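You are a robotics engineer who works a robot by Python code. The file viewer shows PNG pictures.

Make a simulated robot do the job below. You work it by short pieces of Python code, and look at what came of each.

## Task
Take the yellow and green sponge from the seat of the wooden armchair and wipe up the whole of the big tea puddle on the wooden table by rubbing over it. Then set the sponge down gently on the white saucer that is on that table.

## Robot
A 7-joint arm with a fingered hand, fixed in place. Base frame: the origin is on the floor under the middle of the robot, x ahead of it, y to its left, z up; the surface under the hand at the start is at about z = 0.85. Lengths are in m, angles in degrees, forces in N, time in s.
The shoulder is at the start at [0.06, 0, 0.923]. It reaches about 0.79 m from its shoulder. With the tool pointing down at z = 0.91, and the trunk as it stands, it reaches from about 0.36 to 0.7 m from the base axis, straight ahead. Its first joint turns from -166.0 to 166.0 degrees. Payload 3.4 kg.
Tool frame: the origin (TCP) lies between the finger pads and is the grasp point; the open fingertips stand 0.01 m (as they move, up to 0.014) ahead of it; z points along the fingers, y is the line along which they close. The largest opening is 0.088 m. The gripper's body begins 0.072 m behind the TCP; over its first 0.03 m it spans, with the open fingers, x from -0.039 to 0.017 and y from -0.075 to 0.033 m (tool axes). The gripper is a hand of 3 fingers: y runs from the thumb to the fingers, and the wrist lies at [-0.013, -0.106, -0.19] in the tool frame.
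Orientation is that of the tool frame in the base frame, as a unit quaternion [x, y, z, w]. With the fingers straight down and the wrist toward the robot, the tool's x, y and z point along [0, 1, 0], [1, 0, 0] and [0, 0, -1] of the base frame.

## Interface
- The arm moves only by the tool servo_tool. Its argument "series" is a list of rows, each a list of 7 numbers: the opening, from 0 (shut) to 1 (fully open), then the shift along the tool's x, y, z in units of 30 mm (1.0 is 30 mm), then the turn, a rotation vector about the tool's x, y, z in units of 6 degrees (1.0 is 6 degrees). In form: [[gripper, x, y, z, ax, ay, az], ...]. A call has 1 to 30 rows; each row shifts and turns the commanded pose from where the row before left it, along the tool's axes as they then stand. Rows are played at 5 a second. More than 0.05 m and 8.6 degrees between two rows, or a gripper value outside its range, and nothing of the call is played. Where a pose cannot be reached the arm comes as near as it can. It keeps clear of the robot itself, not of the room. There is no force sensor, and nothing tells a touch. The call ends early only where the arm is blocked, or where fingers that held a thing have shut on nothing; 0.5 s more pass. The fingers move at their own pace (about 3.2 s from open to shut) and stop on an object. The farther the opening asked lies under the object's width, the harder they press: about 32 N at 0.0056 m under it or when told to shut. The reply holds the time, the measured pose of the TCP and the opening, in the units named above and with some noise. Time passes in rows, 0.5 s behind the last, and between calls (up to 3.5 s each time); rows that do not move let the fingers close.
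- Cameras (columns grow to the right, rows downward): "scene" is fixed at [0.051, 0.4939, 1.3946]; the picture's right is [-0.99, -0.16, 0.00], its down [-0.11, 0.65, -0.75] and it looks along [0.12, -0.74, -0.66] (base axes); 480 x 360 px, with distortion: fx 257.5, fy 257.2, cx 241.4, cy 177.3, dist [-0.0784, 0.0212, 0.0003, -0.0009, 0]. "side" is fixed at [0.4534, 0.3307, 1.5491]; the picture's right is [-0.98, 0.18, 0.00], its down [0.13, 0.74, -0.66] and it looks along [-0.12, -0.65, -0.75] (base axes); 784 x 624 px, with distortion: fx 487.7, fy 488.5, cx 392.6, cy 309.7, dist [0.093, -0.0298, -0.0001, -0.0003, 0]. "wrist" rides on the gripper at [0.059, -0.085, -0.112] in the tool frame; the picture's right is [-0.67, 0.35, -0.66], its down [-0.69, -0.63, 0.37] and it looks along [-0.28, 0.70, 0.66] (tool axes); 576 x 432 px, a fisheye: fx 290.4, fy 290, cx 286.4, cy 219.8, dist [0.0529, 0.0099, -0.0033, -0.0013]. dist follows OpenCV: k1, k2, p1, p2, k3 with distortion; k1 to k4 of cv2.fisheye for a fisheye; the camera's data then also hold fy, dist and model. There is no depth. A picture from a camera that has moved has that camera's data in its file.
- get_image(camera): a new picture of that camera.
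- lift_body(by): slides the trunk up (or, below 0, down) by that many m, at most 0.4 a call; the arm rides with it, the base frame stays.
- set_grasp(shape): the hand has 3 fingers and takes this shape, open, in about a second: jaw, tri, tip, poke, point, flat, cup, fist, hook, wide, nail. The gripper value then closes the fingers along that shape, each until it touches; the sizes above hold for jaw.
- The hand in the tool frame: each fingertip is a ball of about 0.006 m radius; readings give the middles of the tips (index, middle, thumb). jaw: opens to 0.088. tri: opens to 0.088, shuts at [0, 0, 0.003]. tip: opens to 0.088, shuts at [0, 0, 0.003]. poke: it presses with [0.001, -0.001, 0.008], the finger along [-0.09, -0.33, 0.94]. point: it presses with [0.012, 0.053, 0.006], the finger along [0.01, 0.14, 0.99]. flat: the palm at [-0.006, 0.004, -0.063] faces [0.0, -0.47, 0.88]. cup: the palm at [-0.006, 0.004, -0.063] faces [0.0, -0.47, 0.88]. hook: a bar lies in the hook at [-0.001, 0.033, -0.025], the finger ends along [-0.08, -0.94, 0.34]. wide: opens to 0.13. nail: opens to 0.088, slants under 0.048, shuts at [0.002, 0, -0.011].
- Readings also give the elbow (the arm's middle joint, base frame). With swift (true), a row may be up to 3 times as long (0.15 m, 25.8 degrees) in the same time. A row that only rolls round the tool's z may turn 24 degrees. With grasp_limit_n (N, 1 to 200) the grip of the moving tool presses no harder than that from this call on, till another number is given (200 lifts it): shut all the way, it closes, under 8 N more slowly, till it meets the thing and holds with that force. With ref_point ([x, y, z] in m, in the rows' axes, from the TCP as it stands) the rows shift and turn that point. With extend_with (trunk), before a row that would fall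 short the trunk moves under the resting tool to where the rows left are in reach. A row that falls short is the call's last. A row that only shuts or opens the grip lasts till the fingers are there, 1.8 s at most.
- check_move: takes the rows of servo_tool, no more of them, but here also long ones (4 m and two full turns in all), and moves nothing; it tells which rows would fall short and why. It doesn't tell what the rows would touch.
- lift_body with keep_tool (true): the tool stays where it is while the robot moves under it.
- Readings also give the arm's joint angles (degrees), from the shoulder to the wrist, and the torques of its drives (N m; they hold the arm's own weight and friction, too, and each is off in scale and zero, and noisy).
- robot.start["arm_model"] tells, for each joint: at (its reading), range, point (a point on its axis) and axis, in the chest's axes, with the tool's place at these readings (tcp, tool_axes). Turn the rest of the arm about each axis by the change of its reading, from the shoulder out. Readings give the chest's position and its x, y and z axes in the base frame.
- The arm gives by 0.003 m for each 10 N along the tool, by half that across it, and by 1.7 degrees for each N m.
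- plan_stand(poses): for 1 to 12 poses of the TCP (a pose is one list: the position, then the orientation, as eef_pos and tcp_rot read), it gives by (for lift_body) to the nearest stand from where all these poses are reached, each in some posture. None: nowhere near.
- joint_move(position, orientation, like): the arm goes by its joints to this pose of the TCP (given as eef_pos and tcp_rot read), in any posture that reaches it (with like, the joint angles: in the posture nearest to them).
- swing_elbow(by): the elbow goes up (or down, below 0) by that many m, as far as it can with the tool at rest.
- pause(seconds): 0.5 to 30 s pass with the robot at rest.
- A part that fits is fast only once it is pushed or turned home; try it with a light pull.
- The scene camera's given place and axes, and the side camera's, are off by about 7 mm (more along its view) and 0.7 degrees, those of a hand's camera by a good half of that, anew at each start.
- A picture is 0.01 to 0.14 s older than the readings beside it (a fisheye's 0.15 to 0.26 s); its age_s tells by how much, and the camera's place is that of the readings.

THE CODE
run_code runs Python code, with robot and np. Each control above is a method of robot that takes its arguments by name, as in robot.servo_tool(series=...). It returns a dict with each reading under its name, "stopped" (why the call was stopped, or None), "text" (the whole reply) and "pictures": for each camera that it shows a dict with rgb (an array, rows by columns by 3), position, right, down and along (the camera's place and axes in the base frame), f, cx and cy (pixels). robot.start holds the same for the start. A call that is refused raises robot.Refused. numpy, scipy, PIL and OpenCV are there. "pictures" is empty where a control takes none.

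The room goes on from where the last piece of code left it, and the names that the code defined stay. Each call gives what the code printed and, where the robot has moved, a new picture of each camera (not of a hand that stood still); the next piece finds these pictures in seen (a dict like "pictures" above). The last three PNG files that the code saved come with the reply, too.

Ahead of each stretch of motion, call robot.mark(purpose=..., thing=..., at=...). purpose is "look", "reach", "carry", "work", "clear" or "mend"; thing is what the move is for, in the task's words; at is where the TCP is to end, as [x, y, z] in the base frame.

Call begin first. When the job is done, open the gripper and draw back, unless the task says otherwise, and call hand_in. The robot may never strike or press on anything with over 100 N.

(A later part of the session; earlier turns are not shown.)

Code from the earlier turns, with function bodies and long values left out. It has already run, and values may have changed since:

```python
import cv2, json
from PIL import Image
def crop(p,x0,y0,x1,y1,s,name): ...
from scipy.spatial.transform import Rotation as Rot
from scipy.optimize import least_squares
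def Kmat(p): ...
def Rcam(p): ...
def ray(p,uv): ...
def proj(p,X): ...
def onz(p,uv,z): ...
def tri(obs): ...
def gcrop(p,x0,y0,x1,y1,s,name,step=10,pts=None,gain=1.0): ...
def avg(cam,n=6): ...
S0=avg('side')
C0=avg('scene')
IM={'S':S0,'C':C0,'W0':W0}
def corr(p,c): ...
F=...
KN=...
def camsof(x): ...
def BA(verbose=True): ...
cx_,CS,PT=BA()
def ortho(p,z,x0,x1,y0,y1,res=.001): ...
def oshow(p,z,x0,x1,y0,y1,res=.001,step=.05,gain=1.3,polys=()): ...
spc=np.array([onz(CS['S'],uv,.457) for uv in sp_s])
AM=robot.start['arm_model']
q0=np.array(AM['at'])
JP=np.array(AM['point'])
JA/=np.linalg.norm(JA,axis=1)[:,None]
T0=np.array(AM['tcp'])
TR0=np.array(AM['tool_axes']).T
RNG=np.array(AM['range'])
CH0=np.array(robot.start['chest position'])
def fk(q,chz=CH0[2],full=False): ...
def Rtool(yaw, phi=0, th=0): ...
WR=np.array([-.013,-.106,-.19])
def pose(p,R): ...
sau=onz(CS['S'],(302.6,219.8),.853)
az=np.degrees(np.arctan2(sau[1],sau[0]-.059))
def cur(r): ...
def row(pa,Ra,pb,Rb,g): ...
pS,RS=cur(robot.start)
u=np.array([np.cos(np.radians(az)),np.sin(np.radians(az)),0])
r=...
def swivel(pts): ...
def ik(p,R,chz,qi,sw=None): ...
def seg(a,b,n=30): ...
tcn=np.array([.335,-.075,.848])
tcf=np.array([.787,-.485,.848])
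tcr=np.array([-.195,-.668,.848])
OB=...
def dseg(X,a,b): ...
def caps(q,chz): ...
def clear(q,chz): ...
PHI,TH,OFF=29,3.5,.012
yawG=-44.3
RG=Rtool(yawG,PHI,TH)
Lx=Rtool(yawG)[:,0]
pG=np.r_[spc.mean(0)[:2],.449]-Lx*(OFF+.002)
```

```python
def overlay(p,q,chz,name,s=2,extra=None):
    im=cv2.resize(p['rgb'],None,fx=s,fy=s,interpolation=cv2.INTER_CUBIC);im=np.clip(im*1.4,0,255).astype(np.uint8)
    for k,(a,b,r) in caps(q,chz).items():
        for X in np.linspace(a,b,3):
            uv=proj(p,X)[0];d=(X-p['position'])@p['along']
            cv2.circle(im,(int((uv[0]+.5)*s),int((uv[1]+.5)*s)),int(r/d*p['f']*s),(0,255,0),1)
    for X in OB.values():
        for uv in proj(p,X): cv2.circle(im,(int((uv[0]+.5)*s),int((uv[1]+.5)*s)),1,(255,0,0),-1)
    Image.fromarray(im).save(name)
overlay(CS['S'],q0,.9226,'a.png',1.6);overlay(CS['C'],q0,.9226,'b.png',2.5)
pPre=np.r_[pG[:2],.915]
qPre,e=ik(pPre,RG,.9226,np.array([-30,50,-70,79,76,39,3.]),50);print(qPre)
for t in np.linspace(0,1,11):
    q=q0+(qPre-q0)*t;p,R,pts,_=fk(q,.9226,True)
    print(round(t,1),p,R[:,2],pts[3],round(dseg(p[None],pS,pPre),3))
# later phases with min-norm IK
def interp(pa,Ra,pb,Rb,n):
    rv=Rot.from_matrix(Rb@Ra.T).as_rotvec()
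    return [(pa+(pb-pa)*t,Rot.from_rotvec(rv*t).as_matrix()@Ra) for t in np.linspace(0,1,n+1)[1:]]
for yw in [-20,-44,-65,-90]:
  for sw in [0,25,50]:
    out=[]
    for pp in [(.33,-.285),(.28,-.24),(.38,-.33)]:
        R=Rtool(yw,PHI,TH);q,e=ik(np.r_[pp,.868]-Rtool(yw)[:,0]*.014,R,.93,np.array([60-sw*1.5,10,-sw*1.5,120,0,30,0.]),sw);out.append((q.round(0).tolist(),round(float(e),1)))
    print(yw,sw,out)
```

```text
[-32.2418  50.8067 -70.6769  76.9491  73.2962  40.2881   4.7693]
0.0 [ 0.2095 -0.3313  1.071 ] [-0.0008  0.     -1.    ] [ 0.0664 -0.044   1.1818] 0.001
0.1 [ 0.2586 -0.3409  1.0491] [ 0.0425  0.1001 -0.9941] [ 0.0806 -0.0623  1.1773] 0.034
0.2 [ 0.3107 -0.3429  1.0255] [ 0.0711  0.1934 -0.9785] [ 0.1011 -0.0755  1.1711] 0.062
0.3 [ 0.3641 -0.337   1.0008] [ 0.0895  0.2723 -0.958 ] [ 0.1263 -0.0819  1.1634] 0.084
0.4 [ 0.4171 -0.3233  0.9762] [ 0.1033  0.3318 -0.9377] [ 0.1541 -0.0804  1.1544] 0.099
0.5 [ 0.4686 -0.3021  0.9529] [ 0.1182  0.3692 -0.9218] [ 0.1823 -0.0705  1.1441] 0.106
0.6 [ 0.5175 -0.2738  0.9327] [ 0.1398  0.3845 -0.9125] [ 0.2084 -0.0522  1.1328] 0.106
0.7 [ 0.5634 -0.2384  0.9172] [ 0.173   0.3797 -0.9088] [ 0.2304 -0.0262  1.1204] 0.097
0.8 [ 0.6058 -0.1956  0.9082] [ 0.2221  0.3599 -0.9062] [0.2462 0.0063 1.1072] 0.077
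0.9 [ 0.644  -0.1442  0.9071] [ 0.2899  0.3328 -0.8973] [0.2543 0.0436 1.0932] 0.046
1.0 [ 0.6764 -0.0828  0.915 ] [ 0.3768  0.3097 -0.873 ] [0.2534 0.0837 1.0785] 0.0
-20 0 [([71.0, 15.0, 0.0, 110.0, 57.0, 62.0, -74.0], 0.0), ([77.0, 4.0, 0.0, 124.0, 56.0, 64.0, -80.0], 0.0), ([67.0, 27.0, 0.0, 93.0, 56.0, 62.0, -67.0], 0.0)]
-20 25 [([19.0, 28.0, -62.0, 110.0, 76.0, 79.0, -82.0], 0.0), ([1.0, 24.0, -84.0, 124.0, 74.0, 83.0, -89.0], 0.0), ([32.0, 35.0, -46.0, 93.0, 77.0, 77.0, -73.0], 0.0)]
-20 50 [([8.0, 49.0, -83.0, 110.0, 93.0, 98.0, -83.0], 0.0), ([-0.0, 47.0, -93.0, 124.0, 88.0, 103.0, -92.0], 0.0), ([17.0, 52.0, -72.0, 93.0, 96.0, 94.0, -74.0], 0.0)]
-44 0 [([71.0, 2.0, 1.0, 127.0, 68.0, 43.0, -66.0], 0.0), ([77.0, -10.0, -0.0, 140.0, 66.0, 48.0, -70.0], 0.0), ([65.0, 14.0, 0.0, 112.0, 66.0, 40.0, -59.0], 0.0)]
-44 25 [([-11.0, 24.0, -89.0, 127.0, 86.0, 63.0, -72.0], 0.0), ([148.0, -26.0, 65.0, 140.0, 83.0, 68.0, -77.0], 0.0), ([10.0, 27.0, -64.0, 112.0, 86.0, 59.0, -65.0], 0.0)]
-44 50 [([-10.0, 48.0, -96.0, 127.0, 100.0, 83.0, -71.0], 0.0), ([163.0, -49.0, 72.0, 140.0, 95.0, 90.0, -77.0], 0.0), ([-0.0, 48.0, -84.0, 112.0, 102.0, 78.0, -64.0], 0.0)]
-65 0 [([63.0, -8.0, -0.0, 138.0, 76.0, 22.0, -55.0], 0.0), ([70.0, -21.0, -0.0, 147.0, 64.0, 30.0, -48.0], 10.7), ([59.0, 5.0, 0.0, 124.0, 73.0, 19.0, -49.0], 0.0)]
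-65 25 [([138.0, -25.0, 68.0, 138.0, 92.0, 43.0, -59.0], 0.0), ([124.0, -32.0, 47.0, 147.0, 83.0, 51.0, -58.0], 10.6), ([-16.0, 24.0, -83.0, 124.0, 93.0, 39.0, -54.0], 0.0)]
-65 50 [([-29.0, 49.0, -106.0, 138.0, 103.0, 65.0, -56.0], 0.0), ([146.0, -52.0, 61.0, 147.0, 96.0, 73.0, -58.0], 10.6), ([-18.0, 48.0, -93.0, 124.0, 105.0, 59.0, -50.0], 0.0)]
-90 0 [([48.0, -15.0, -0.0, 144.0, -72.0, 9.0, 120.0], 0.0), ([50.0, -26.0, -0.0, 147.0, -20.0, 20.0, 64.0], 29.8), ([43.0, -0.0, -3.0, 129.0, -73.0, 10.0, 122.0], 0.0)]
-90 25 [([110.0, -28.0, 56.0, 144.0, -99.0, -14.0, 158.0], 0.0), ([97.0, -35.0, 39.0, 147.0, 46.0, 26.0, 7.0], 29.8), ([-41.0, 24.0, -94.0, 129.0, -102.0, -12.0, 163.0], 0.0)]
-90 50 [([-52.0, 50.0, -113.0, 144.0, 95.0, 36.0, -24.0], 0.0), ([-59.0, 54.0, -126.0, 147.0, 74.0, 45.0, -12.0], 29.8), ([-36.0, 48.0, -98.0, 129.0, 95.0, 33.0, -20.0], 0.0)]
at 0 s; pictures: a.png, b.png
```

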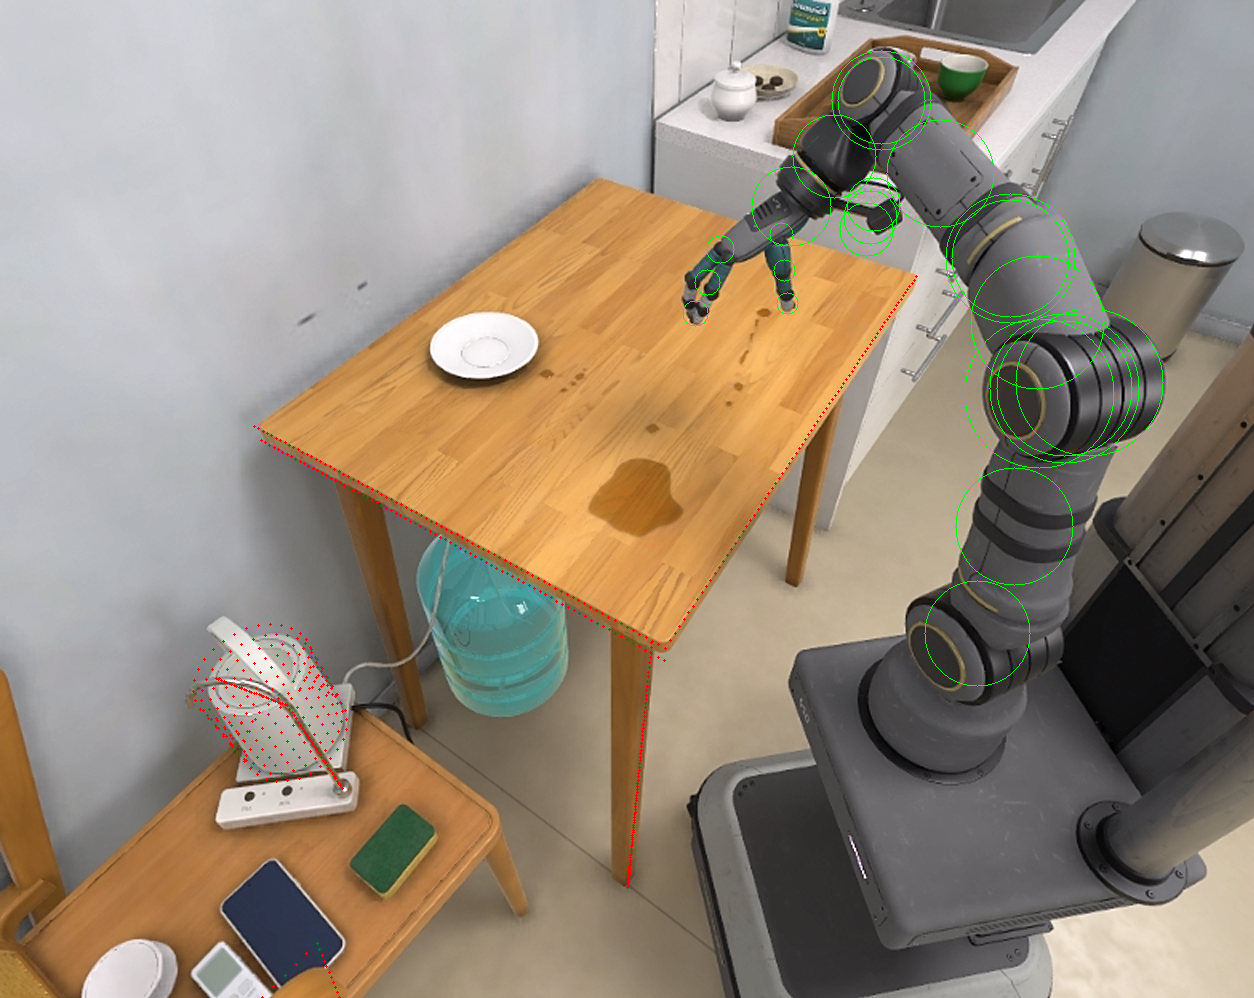

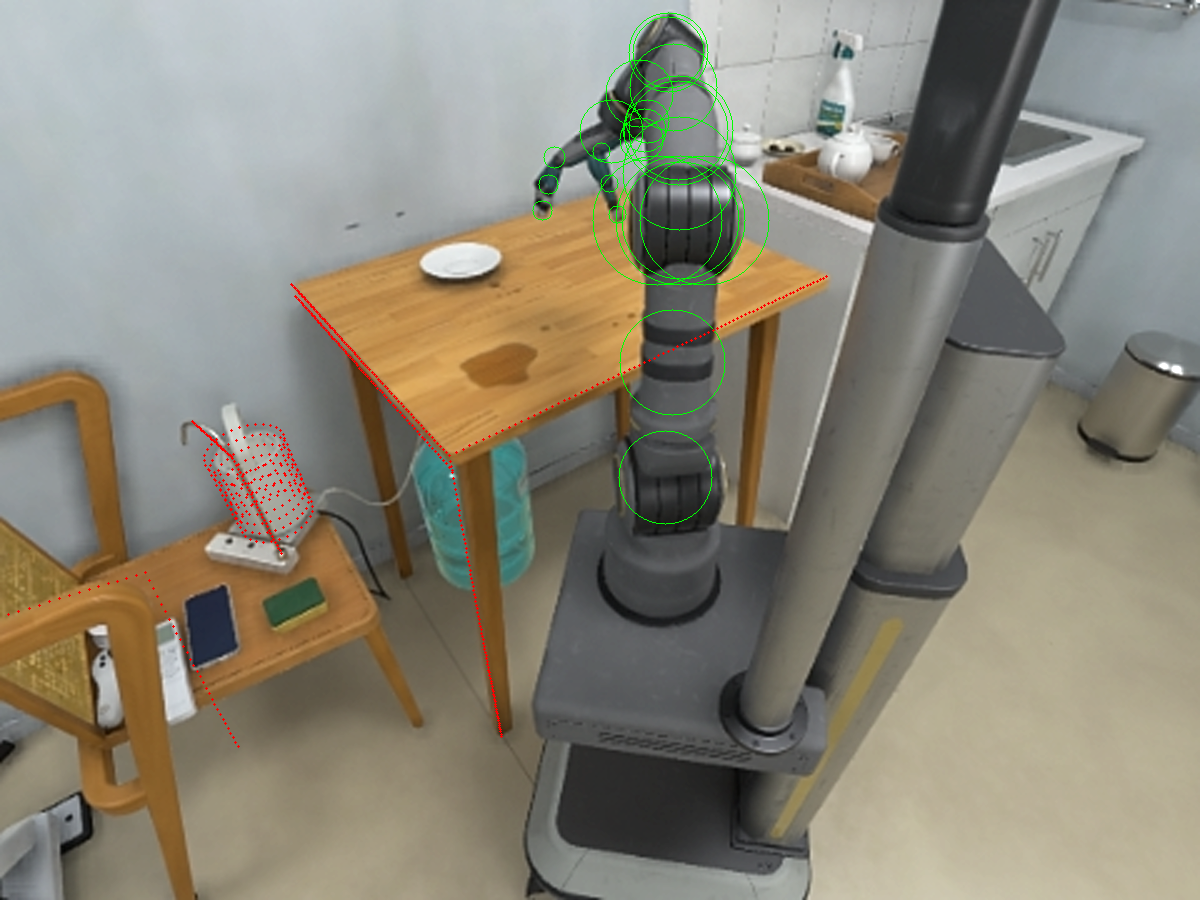

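```python
pPre=np.r_[pG[:2],.92]
qPre,e=ik(pPre,RG,.9226,qPre,50)
robot.mark(purpose='reach',thing='yellow and green sponge',at=[float(v) for v in pG])
r=robot.joint_move(position=[float(v) for v in pPre],orientation=[float(v) for v in Rot.from_matrix(RG).as_quat()],like=[float(v) for v in qPre])
print(r['text']);print(qPre)
def vclear(r,dz):
    q=np.array(r['joint angles']);c=r['chest position'][2];worst={}
    for ch in np.linspace(c,c+dz,21):
        for o,v in clear(q,ch).items(): worst[o]=min(worst.get(o,(9,'')),v)
    return {k:(float(v[0]),v[1]) for k,v in worst.items()}
print(vclear(r,-.39))
r1=r;W1=avg('wrist',4);S1=avg('side',4);C1=avg('scene',4)
```

```text
time_s: 3.2
eef_pos: [0.6776, -0.0819, 0.9193]
tcp_rot: [0.888, 0.383, 0.243, -0.071]
width: 0.0878
shape: jaw
fingertips: [[0.0051, 0.0493, 0.0018], [-0.0093, 0.0503, 0.0032], [0.0001, -0.0499, 0.0013]]
joint angles: [-31.2, 48.1, -67.6, 76.7, 69.0, 38.9, 6.2]
joint torques: [-0.2, -9.6, -3.86, -3.44, 0.27, -0.56, -0.01]
elbow: [0.2496, 0.0773, 1.0848]
trunk travel left (down, up): [-0.396, 0.194]
chest position: [-0.0007, 0.0013, 0.9212]
chest axes: [[1.0, 0.0, 0.0], [0.0, 1.0, -0.0006], [0.0, 0.0006, 1.0]]
[-32.1479  50.4966 -70.9023  76.3699  72.4898  40.803    5.5114]
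{'tabletop': (0.058, 'fore'), 'leg': (0.066, 'fore'), 'tap': (0.045, 'fing'), 'kettle': (0.104, 'fing'), 'armrest': (0.124, 'cam')}
at 3 s; pictures: scene, wrist, side
```

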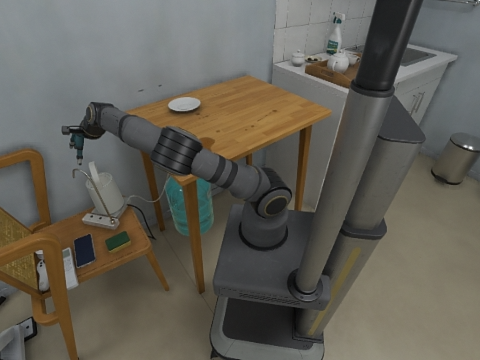

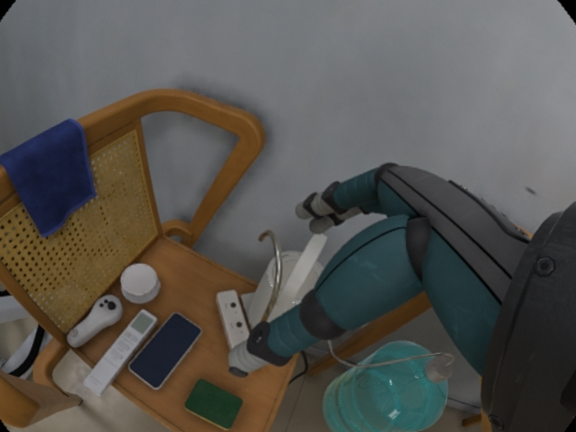

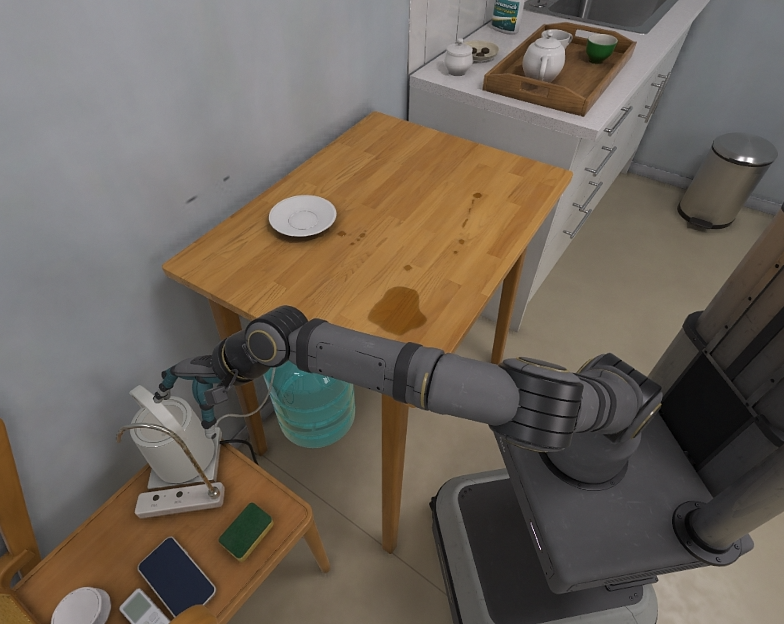

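```python
IM['W1']=W1;W1c=corr(W1,cx_[12:18])
nm=['b1','b2','taptip','lcd','ph1','ph2','ph3','ph4','sp0','sp1','sp2','sp3','wall1']
pp=proj(W1c,[PT[n] for n in nm]);print(dict(zip(nm,pp.round(1).tolist())))
gcrop(W1,110,220,320,432,6,'a.png',10,pts=pp,gain=1.6)
def tipsof(r):
    p,R=cur(r);return p+np.array(r['fingertips'])@R.T
t1=tipsof(r1)
gcrop(S1,145,345,255,440,10,'b.png',10,pts=proj(CS['S'],t1),gain=1.6)
gcrop(C1,55,115,110,175,16,'c.png',5,pts=proj(CS['C'],t1),gain=1.6)
```

```text
{'b1': [232.1, 306.0], 'b2': [238.4, 325.5], 'taptip': [258.2, 239.9], 'lcd': [140.9, 324.3], 'ph1': [201.0, 331.9], 'ph2': [174.3, 313.8], 'ph3': [156.1, 390.1], 'ph4': [127.4, 368.1], 'sp0': [243.1, 401.4], 'sp1': [229.5, 431.7], 'sp2': [182.2, 407.5], 'sp3': [198.4, 378.2], 'wall1': [530.1, 190.8]}
at 3 s; pictures: a.png, b.png, c.png
```

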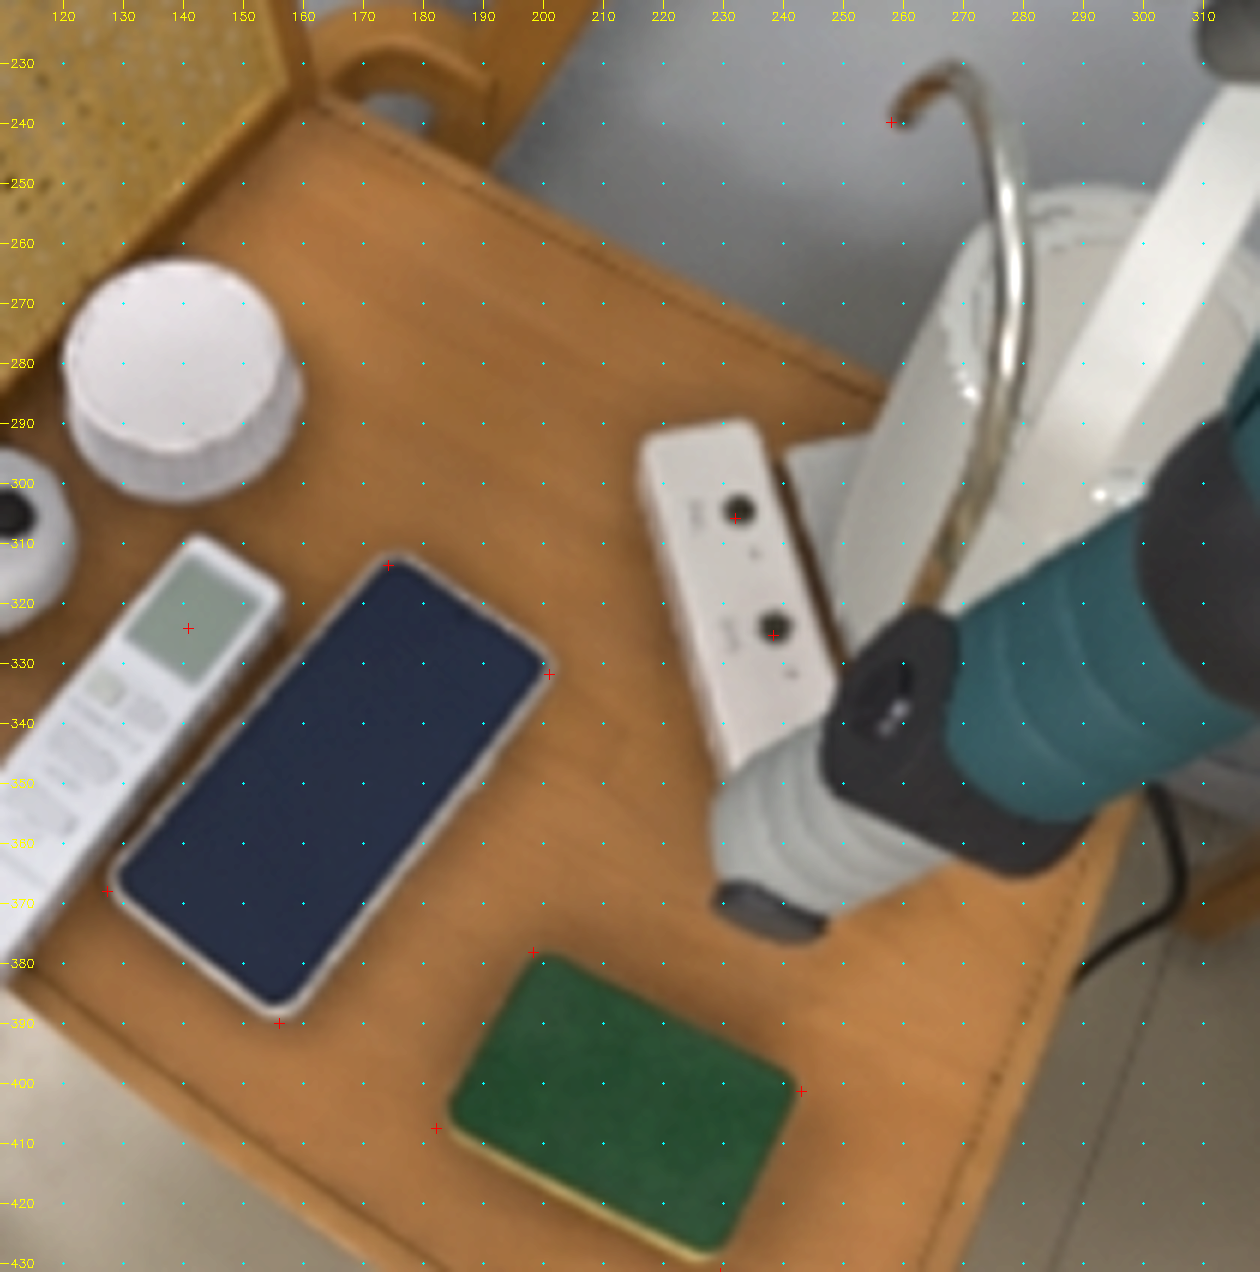

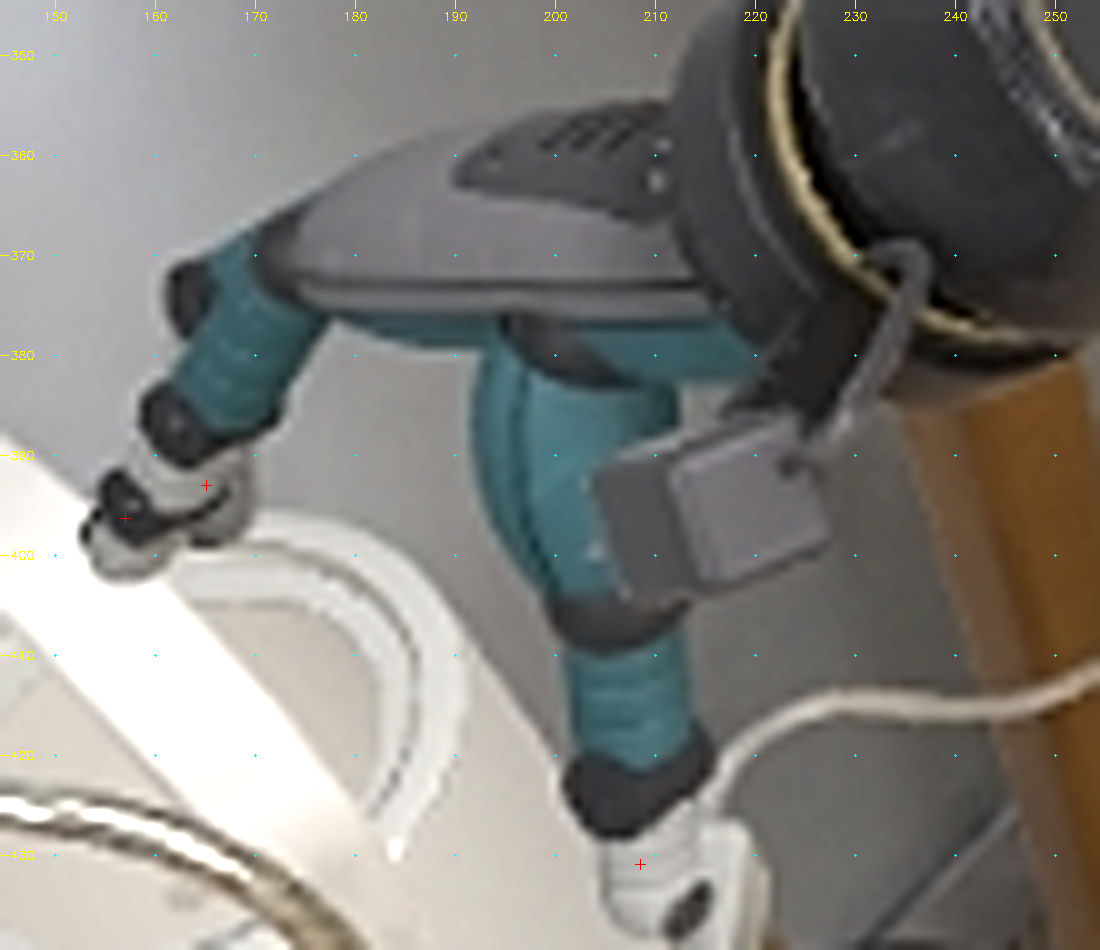

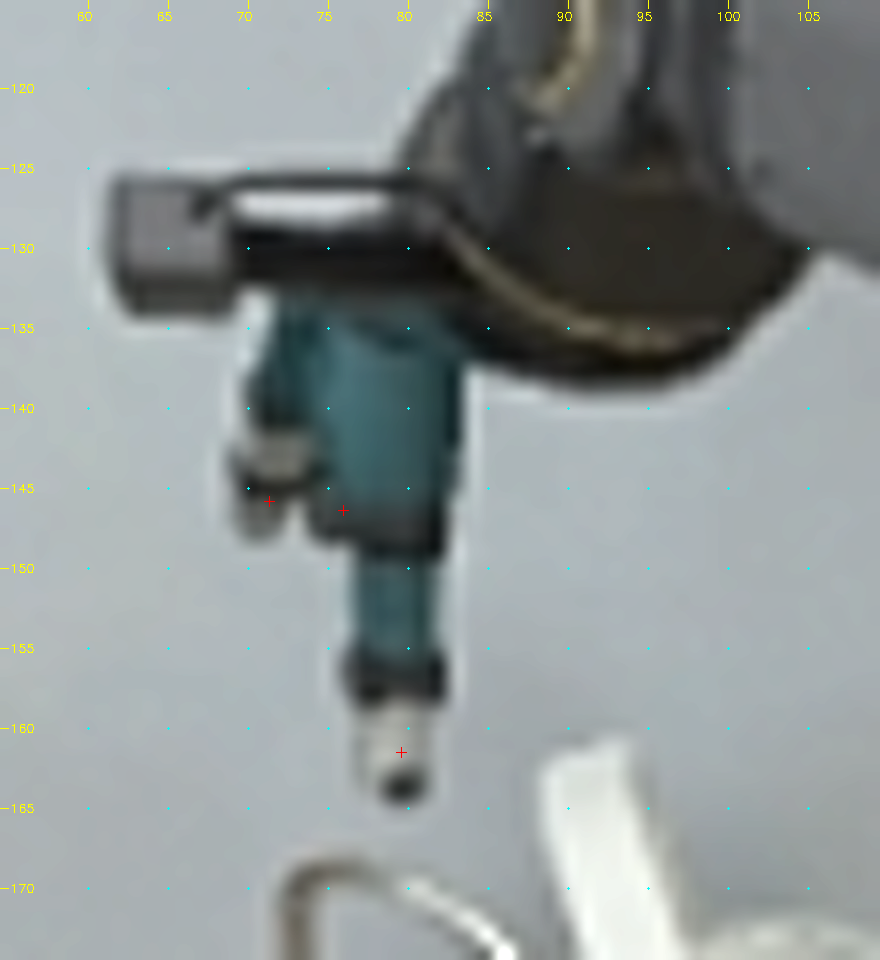

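```python
for n,uv in {'b1':(232.6,304.5),'b2':(238.6,324),'taptip':(259.3,239.8),'lcd':(141.4,322.6),'ph1':(201.5,330.3),'ph2':(175.3,311.7),'ph3':(156,388.5),'ph4':(128,365.5),
 'sp0':(243.5,398.8),'sp1':(228.8,430),'sp2':(182.7,406),'sp3':(199.2,376.5)}.items(): F[n][0]['W1']=uv
KN+=[('S',t1[0],(157.3,398.3),1.0),('S',t1[1],(165.3,394.8),1.0),('S',t1[2],(209.5,433.3),1.0),('C',t1[0],(70.8,146.5),.6),('C',t1[2],(79,162.3),.6)]
r=robot.lift_body(by=-.39);print(r['text'])
r2=r;W2=avg('wrist',4);S2=avg('side',4);C2=avg('scene',4)
cx_,CS,PT=BA(False)
IM['W2']=W2;W2c=corr(W2,cx_[12:18])
pp=proj(W2c,[PT[n] for n in nm]);print(dict(zip(nm,pp.round(1).tolist())))
print({n:PT[n] for n in nm})
gcrop(W2,0,80,400,432,3.5,'a.png',20,pts=pp,gain=1.5)
```

```text
time_s: 8.6
eef_pos: [0.6756, -0.0839, 0.53]
tcp_rot: [0.888, 0.383, 0.243, -0.071]
width: 0.0878
shape: jaw
fingertips: [[0.0051, 0.0493, 0.0018], [-0.0093, 0.0503, 0.0032], [0.0001, -0.0499, 0.0013]]
joint angles: [-31.2, 48.3, -67.8, 76.7, 69.3, 39.0, 6.1]
joint torques: [-0.04, -10.02, -4.16, -3.76, 0.12, -0.47, 0.06]
elbow: [0.25, 0.0766, 0.6944]
trunk travel left (down, up): [-0.006, 0.584]
chest position: [0.0011, 0.0003, 0.5319]
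chest axes: [[1.0, 0.0, 0.0], [0.0, 1.0, -0.0006], [0.0, 0.0006, 1.0]]
cost 13.055138437805997 n 104
[[ 0.3378 -1.0739 -0.175   0.2777  0.3455 -0.6066]
 [ 0.4564 -0.3637  0.8428  0.1834  1.1227  0.9666]
 [-0.9838 -0.1461  0.0843 -0.6777  0.0688  0.9666]]
['P', 'T'] [0.4339 0.848 ] [0.0037 0.0013]
{'b1': [274.2, 154.0], 'b2': [288.4, 178.0], 'taptip': [355.8, -51.7], 'lcd': [103.9, 171.4], 'ph1': [216.2, 193.1], 'ph2': [169.1, 166.4], 'ph3': [108.3, 287.3], 'ph4': [59.2, 241.3], 'sp0': [316.6, 307.5], 'sp1': [288.5, 384.9], 'sp2': [164.2, 322.8], 'sp3': [209.4, 257.4], 'wall1': [645.8, 12.6]}
{'b1': array([ 0.8776, -0.1769,  0.4638]), 'b2': array([ 0.8293, -0.1747,  0.4642]), 'taptip': array([ 0.8632, -0.1844,  0.7045]), 'lcd': array([0.8869, 0.0227, 0.4459]), 'ph1': array([ 0.8469, -0.0993,  0.4339]), 'ph2': array([ 0.9027, -0.0532,  0.4339]), 'ph3': array([0.7473, 0.0206, 0.434 ]), 'ph4': array([0.8041, 0.0665, 0.4339]), 'sp0': array([ 0.6777, -0.1312,  0.4613]), 'sp1': array([ 0.6312, -0.0861,  0.458 ]), 'sp2': array([ 0.6993, -0.0195,  0.4515]), 'sp3': array([ 0.7452, -0.065 ,  0.4571]), 'wall1': array([ 0.7183, -0.6285,  0.9048])}
at 9 s; pictures: scene, wrist, side, a.png
```

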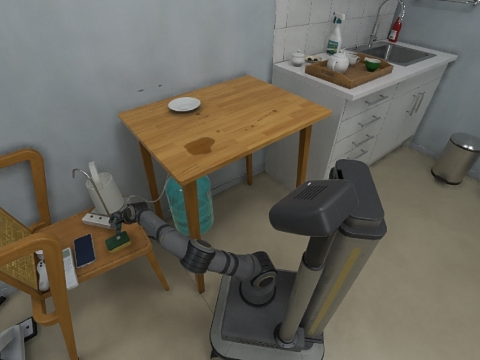

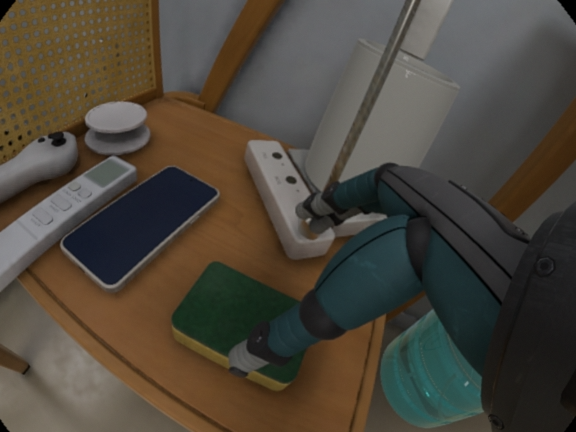

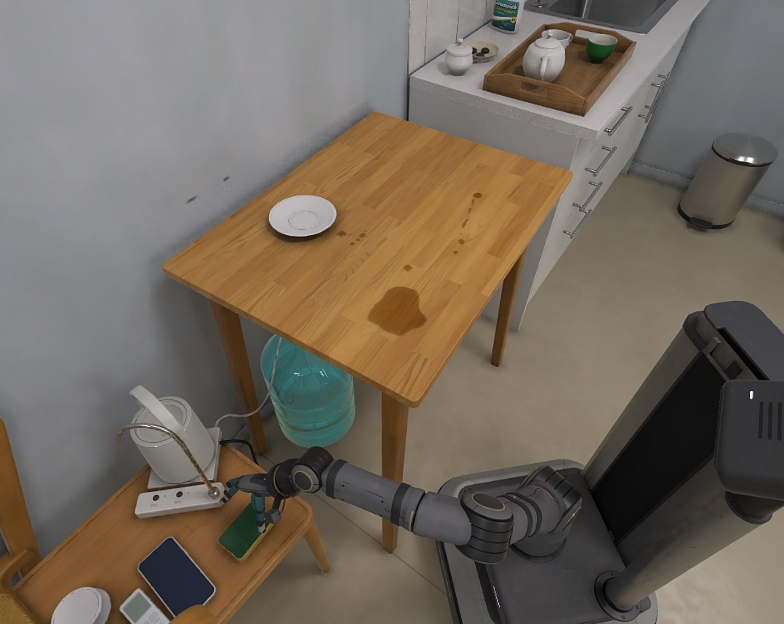

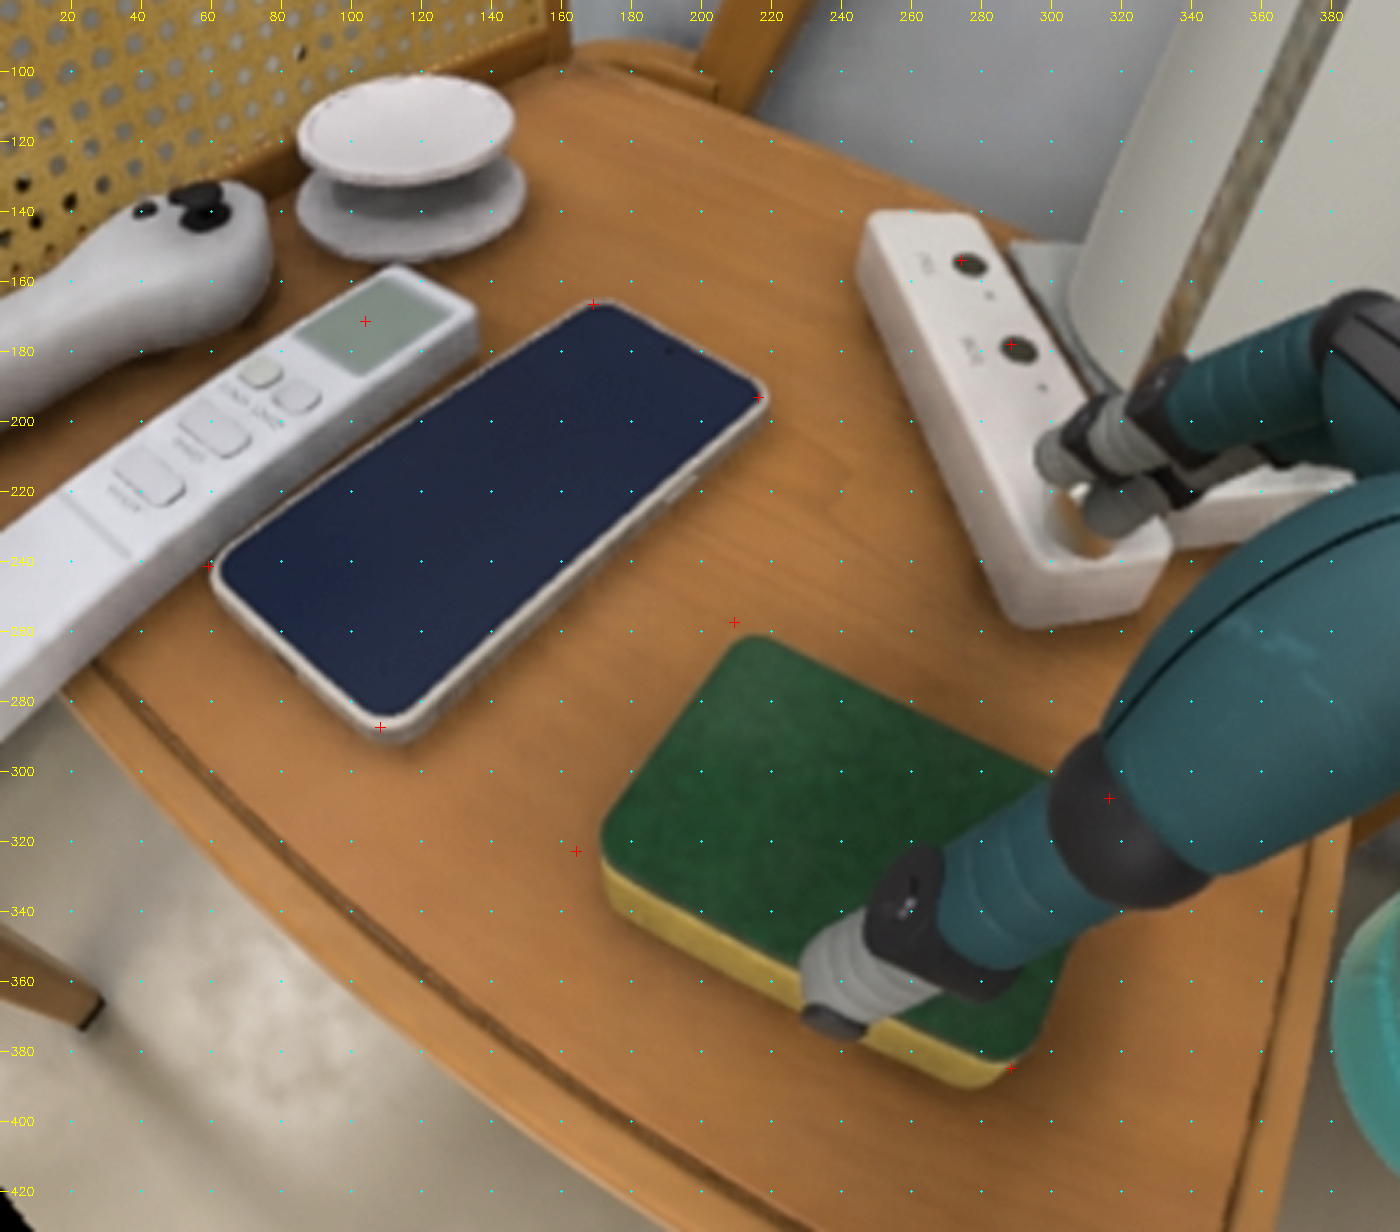

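```python
rs=[robot.get_image(camera='wrist') for _ in range(8)]
print(rs[0].keys());print(np.array([x['pictures']['wrist']['position'] for x in rs]))
def avg(cam,n=6):
    ps=[robot.get_image(camera=cam)['pictures'][cam] for _ in range(n)]
    p=dict(ps[-1]); p['rgb']=np.mean([q['rgb'] for q in ps],0).round().astype(np.uint8)
    for k in ['position','right','down','along']: p[k]=np.mean([q[k] for q in ps],0)
    return p
W2=avg('wrist',8);IM['W2']=W2
for n,uv in {'b1':(276.6,155.2),'b2':(290.8,179.6),'lcd':(105.8,172.3),'ph1':(219,192.5),'ph2':(171.5,165.5),'ph3':(109.5,287),'ph4':(60.8,242.5)}.items(): F[n][0]['W2']=uv
for i in range(4): F.pop('sp%d'%i,None)
cx_,CS,PT=BA(False)
print({n:PT[n] for n in ['b1','b2','lcd','ph1','ph3','saucer']})
def greenedge(p,box,excl=None):
    im=p['rgb'].astype(np.float32);x0,y0,x1,y1=box;s=4
    c=cv2.resize(im[y0:y1,x0:x1],None,fx=s,fy=s,interpolation=cv2.INTER_CUBIC)
    g=(c[...,1]>c[...,0]*1.2)&(c[...,1]>c[...,2]*1.25)
    n,l,st,_=cv2.connectedComponentsWithStats(g.astype(np.uint8));g=l==(1+st[1:,4].argmax())
    ring=cv2.dilate(g.astype(np.uint8),np.ones((25,25)))>0
    lo=np.median(c[...,0][g]);hi=np.median(c[...,0][ring&~g])
    m=((c[...,0]<(lo+hi)/2)&ring).astype(np.uint8)
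    ct=max(cv2.findContours(m,0,1)[0],key=len)[:,0][::6]
    uv=(ct+.5)/s-.5+[x0,y0]
    return uv if excl is None else uv[~excl(uv)]
thumbpoly=np.array([[222,352],[245,318],[295,292],[330,280],[330,345],[300,362],[255,376],[225,380]],np.float32)
E={'S':greenedge(S0,(205,490,290,575)),'W1':greenedge(W1,(170,372,255,432),lambda uv:(uv[:,1]<380)&(uv[:,0]>220)),
   'W2':greenedge(W2,(160,250,330,400),lambda uv:np.array([cv2.pointPolygonTest(thumbpoly,(float(a),float(b)),True)>-3 for a,b in uv])),'C':greenedge(C0,(99,224,138,258))}
def rrect(cx,cy,a,L,Wd,rad,z,n=8):
    pts=[]
    for k,(sx,sy) in enumerate([(1,1),(-1,1),(-1,-1),(1,-1)]):
        for t in np.linspace(k*np.pi/2,(k+1)*np.pi/2,n): pts.append([sx*(L/2-rad)+rad*np.cos(t),sy*(Wd/2-rad)+rad*np.sin(t)])
    pts=np.array(pts);pts=np.concatenate([np.linspace(pts[i],pts[(i+1)%len(pts)],8 if i%n==n-1 else 1,endpoint=False) for i in range(len(pts))])
    c,s=np.cos(a),np.sin(a);return np.c_[pts@np.array([[c,s],[-s,c]])+[cx,cy],np.full(len(pts),z)]
def sd2(X,cx,cy,a,L,Wd,rad):
    c,s=np.cos(a),np.sin(a);d=np.abs((X[:,:2]-[cx,cy])@np.array([[c,-s],[s,c]]))-[L/2-rad,Wd/2-rad]
    return np.linalg.norm(np.maximum(d,0),axis=1)+np.minimum(d.max(1),0)-rad
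RY={k:np.array([ray(CS[k],u)[1] for u in uv]) for k,uv in E.items()}
def res(x):
    out=[]
    for k,D in RY.items():
        o=CS[k]['position'];ds=[]
        for z in np.linspace(x[6],x[6]-x[7],4):
            t=(z-o[2])/D[:,2];ds.append(sd2(o+D*t[:,None],*x[:6])/t*CS[k]['f'])
        out.append(np.min(ds,0)*(.5 if k=='C' else 1))
    return np.concatenate(out)
s=least_squares(res,[.688,-.075,.8,.095,.063,.008,.456,.006],x_scale=[.001,.001,.02,.001,.001,.001,.001,.001],loss='soft_l1');SP=s.x
print(SP,np.degrees(SP[2]),np.std(s.fun))
pts=np.r_[proj(CS['W2'],rrect(*SP[:6],SP[6])),proj(CS['W2'],rrect(*SP[:6],SP[6]-.03))]
gcrop(W2,160,250,330,400,7,'a.png',10,pts=pts,gain=1.6)
gcrop(C0,95,220,145,265,18,'b.png',5,pts=np.r_[proj(CS['C'],rrect(*SP[:6],SP[6])),proj(CS['C'],rrect(*SP[:6],SP[6]-.03))],gain=1.5)
gcrop(S2,205,460,300,570,9,'c.png',10,pts=np.r_[proj(CS['S'],tipsof(r2)),proj(CS['S'],rrect(*SP[:6],SP[6]-.03))],gain=1.6)
```

```text
dict_keys(['stopped', 'text', 'taken', 'pictures'])
[[ 0.6078 -0.0194  0.6508]
 [ 0.6078 -0.0194  0.6508]
 [ 0.6078 -0.0194  0.6508]
 [ 0.6078 -0.0194  0.6508]
 [ 0.6078 -0.0194  0.6508]
 [ 0.6078 -0.0194  0.6508]
 [ 0.6078 -0.0194  0.6508]
 [ 0.6078 -0.0194  0.6508]]
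cost 16.995213721918685 n 106
[[ 0.0919 -0.4587 -0.0684  0.7512  0.469  -0.69  ]
 [ 0.1262 -0.0655  0.9529  0.4949  1.3401  0.8244]
 [-1.286  -0.1988  0.0186 -0.7064  0.6986 -0.103 ]]
['P', 'T'] [0.4352 0.8489] [0.0019 0.0014]
{'b1': array([ 0.8767, -0.1796,  0.4627]), 'b2': array([ 0.8286, -0.1777,  0.4626]), 'lcd': array([0.8854, 0.0207, 0.4445]), 'ph1': array([ 0.8453, -0.1016,  0.4353]), 'ph3': array([0.7456, 0.019 , 0.4353]), 'saucer': array([ 0.4902, -0.5947,  0.8502])}
[ 0.6871 -0.0781  0.7966  0.0936  0.0638  0.0077  0.4577  0.0047] 45.64197771399416 0.23411036891499162
at 9 s; pictures: a.png, b.png, c.png
```

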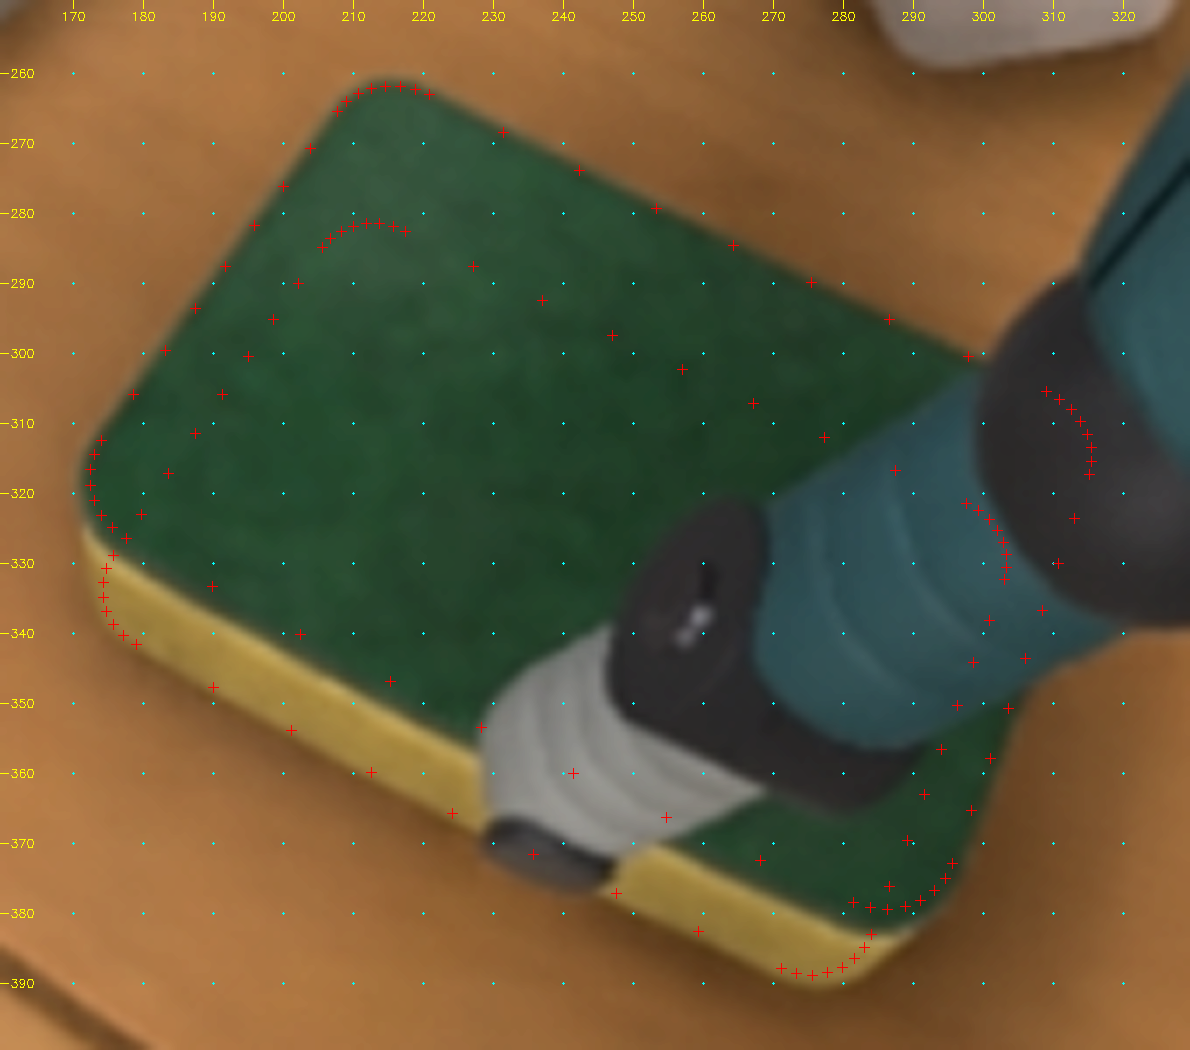

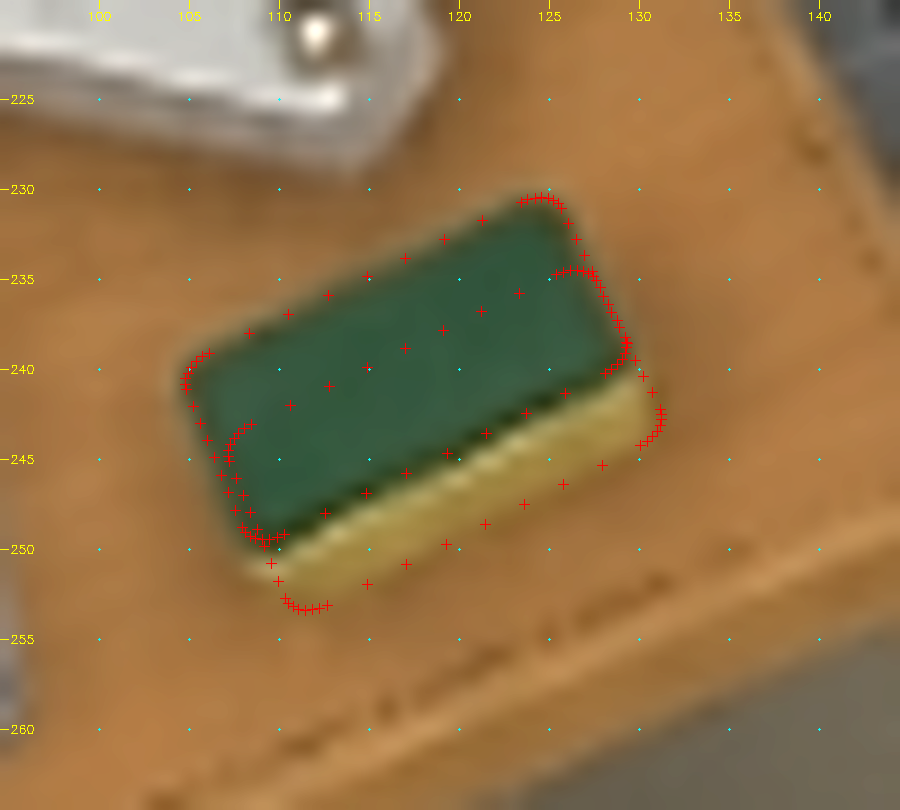

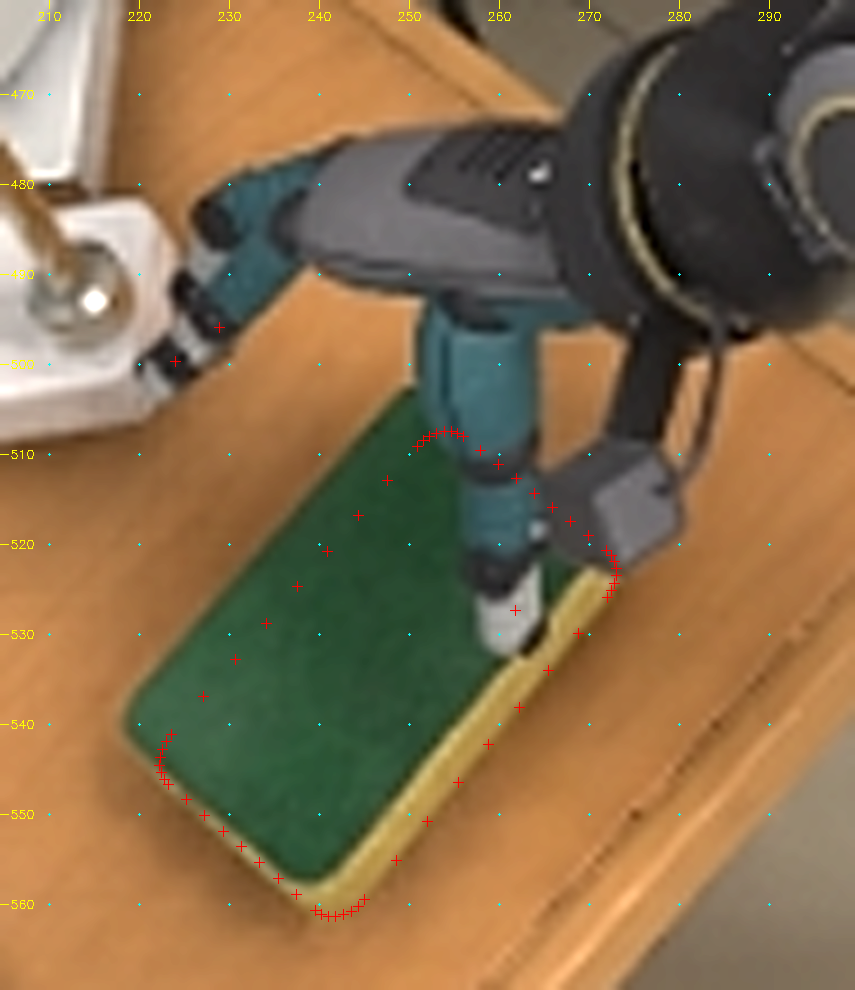

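```python
pc=np.array([.6764,-.0830,.5297]);Rc=RG.copy()   # commanded pose, tracked
def ease(n): 
    t=np.linspace(0,1,n+1)[1:];return .5-.5*np.cos(np.pi*t)
def line(pa,Ra,pb,Rb,n):
    rv=Rot.from_matrix(Rb@Ra.T).as_rotvec()
    return [(pa+(pb-pa)*t,Rot.from_rotvec(rv*t).as_matrix()@Ra) for t in ease(n)]
def rows(path,g):
    out=[];p,R=pc,Rc
    for i,(pb,Rb) in enumerate(path):
        out.append(row(p,R,pb,Rb,g[i] if hasattr(g,'__len__') else g));p,R=pb,Rb
    return out
def go(path,g,**kw):
    global pc,Rc,last
    last=robot.servo_tool(series=rows(path,g),**kw)
    if last['stopped']: pc,Rc=cur(last);print('STOPPED',last['stopped'])
    else: pc,Rc=path[-1][0].copy(),path[-1][1].copy()
    print(last['text']);print('cmd',pc,'err',np.array(last['eef_pos'])-pc)
    return last
spC=np.array([.6881,-.0768])
pG=np.r_[spC,.4442]-Lx*.012-RG@np.array([-.001,0,.006]);print(pG)
robot.mark(purpose='reach',thing='yellow and green sponge',at=[float(v) for v in pG])
r=go(line(pc,Rc,pG,RG,7),1.0)
r3a=r
if not r['stopped'] and np.linalg.norm(np.array(r['eef_pos'])-pG)<.004:
    r=go([(pG,RG)]*2,0.0,grasp_limit_n=20)
r3=r;W3=avg('wrist',4);S3=avg('side',4);C3=avg('scene',4)
print(vclear(r,.4))
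gcrop(W3,130,140,420,400,4,'a.png',20,gain=1.6)
gcrop(S3,205,470,300,570,9,'b.png',10,gain=1.6)
```

```text
[ 0.678  -0.0866  0.4499]
time_s: 10.5
eef_pos: [0.6773, -0.0853, 0.4503]
tcp_rot: [0.888, 0.383, 0.243, -0.071]
width: 0.0878
shape: jaw
fingertips: [[0.0051, 0.0493, 0.0018], [-0.0093, 0.0503, 0.0032], [0.0001, -0.0499, 0.0013]]
joint angles: [-27.2, 50.4, -56.9, 82.6, 78.5, 28.4, -6.2]
joint torques: [0.59, -9.77, -3.77, -3.81, 0.27, -0.45, -0.03]
elbow: [0.2615, 0.0739, 0.6849]
joints allow a turn about the tool's z of: [60.0, 0.0]
trunk travel left (down, up): [-0.006, 0.584]
chest position: [0.0011, 0.0003, 0.5319]
chest axes: [[1.0, 0.0, -0.0001], [0.0, 1.0, -0.0005], [0.0001, 0.0005, 1.0]]
cmd [ 0.678  -0.0866  0.4499] err [-0.0007  0.0013  0.0004]
time_s: 14.9
eef_pos: [0.6774, -0.0851, 0.4508]
tcp_rot: [0.888, 0.383, 0.243, -0.071]
width: 0.0134
shape: jaw
fingertips: [[0.0042, 0.0056, 0.0028], [-0.0082, 0.007, 0.003], [-0.0001, -0.0221, 0.0021]]
joint angles: [-27.3, 50.4, -56.9, 82.5, 78.5, 28.4, -6.1]
joint torques: [0.2, -9.51, -3.74, -2.98, -0.04, -0.12, 0.01]
elbow: [0.2615, 0.0739, 0.6849]
joints allow a turn about the tool's z of: [60.0, 0.0]
trunk travel left (down, up): [-0.006, 0.584]
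chest position: [0.0011, 0.0003, 0.5319]
chest axes: [[1.0, 0.0, 0.0001], [0.0, 1.0, -0.0006], [-0.0001, 0.0006, 1.0]]
cmd [ 0.678  -0.0866  0.4499] err [-0.0006  0.0015  0.0009]
{'tabletop': (0.058, 'fore'), 'leg': (0.066, 'fore'), 'tap': (0.041, 'fing'), 'kettle': (0.1, 'fing'), 'armrest': (0.126, 'cam')}
at 16 s; pictures: scene, wrist, side, a.png, b.png
```

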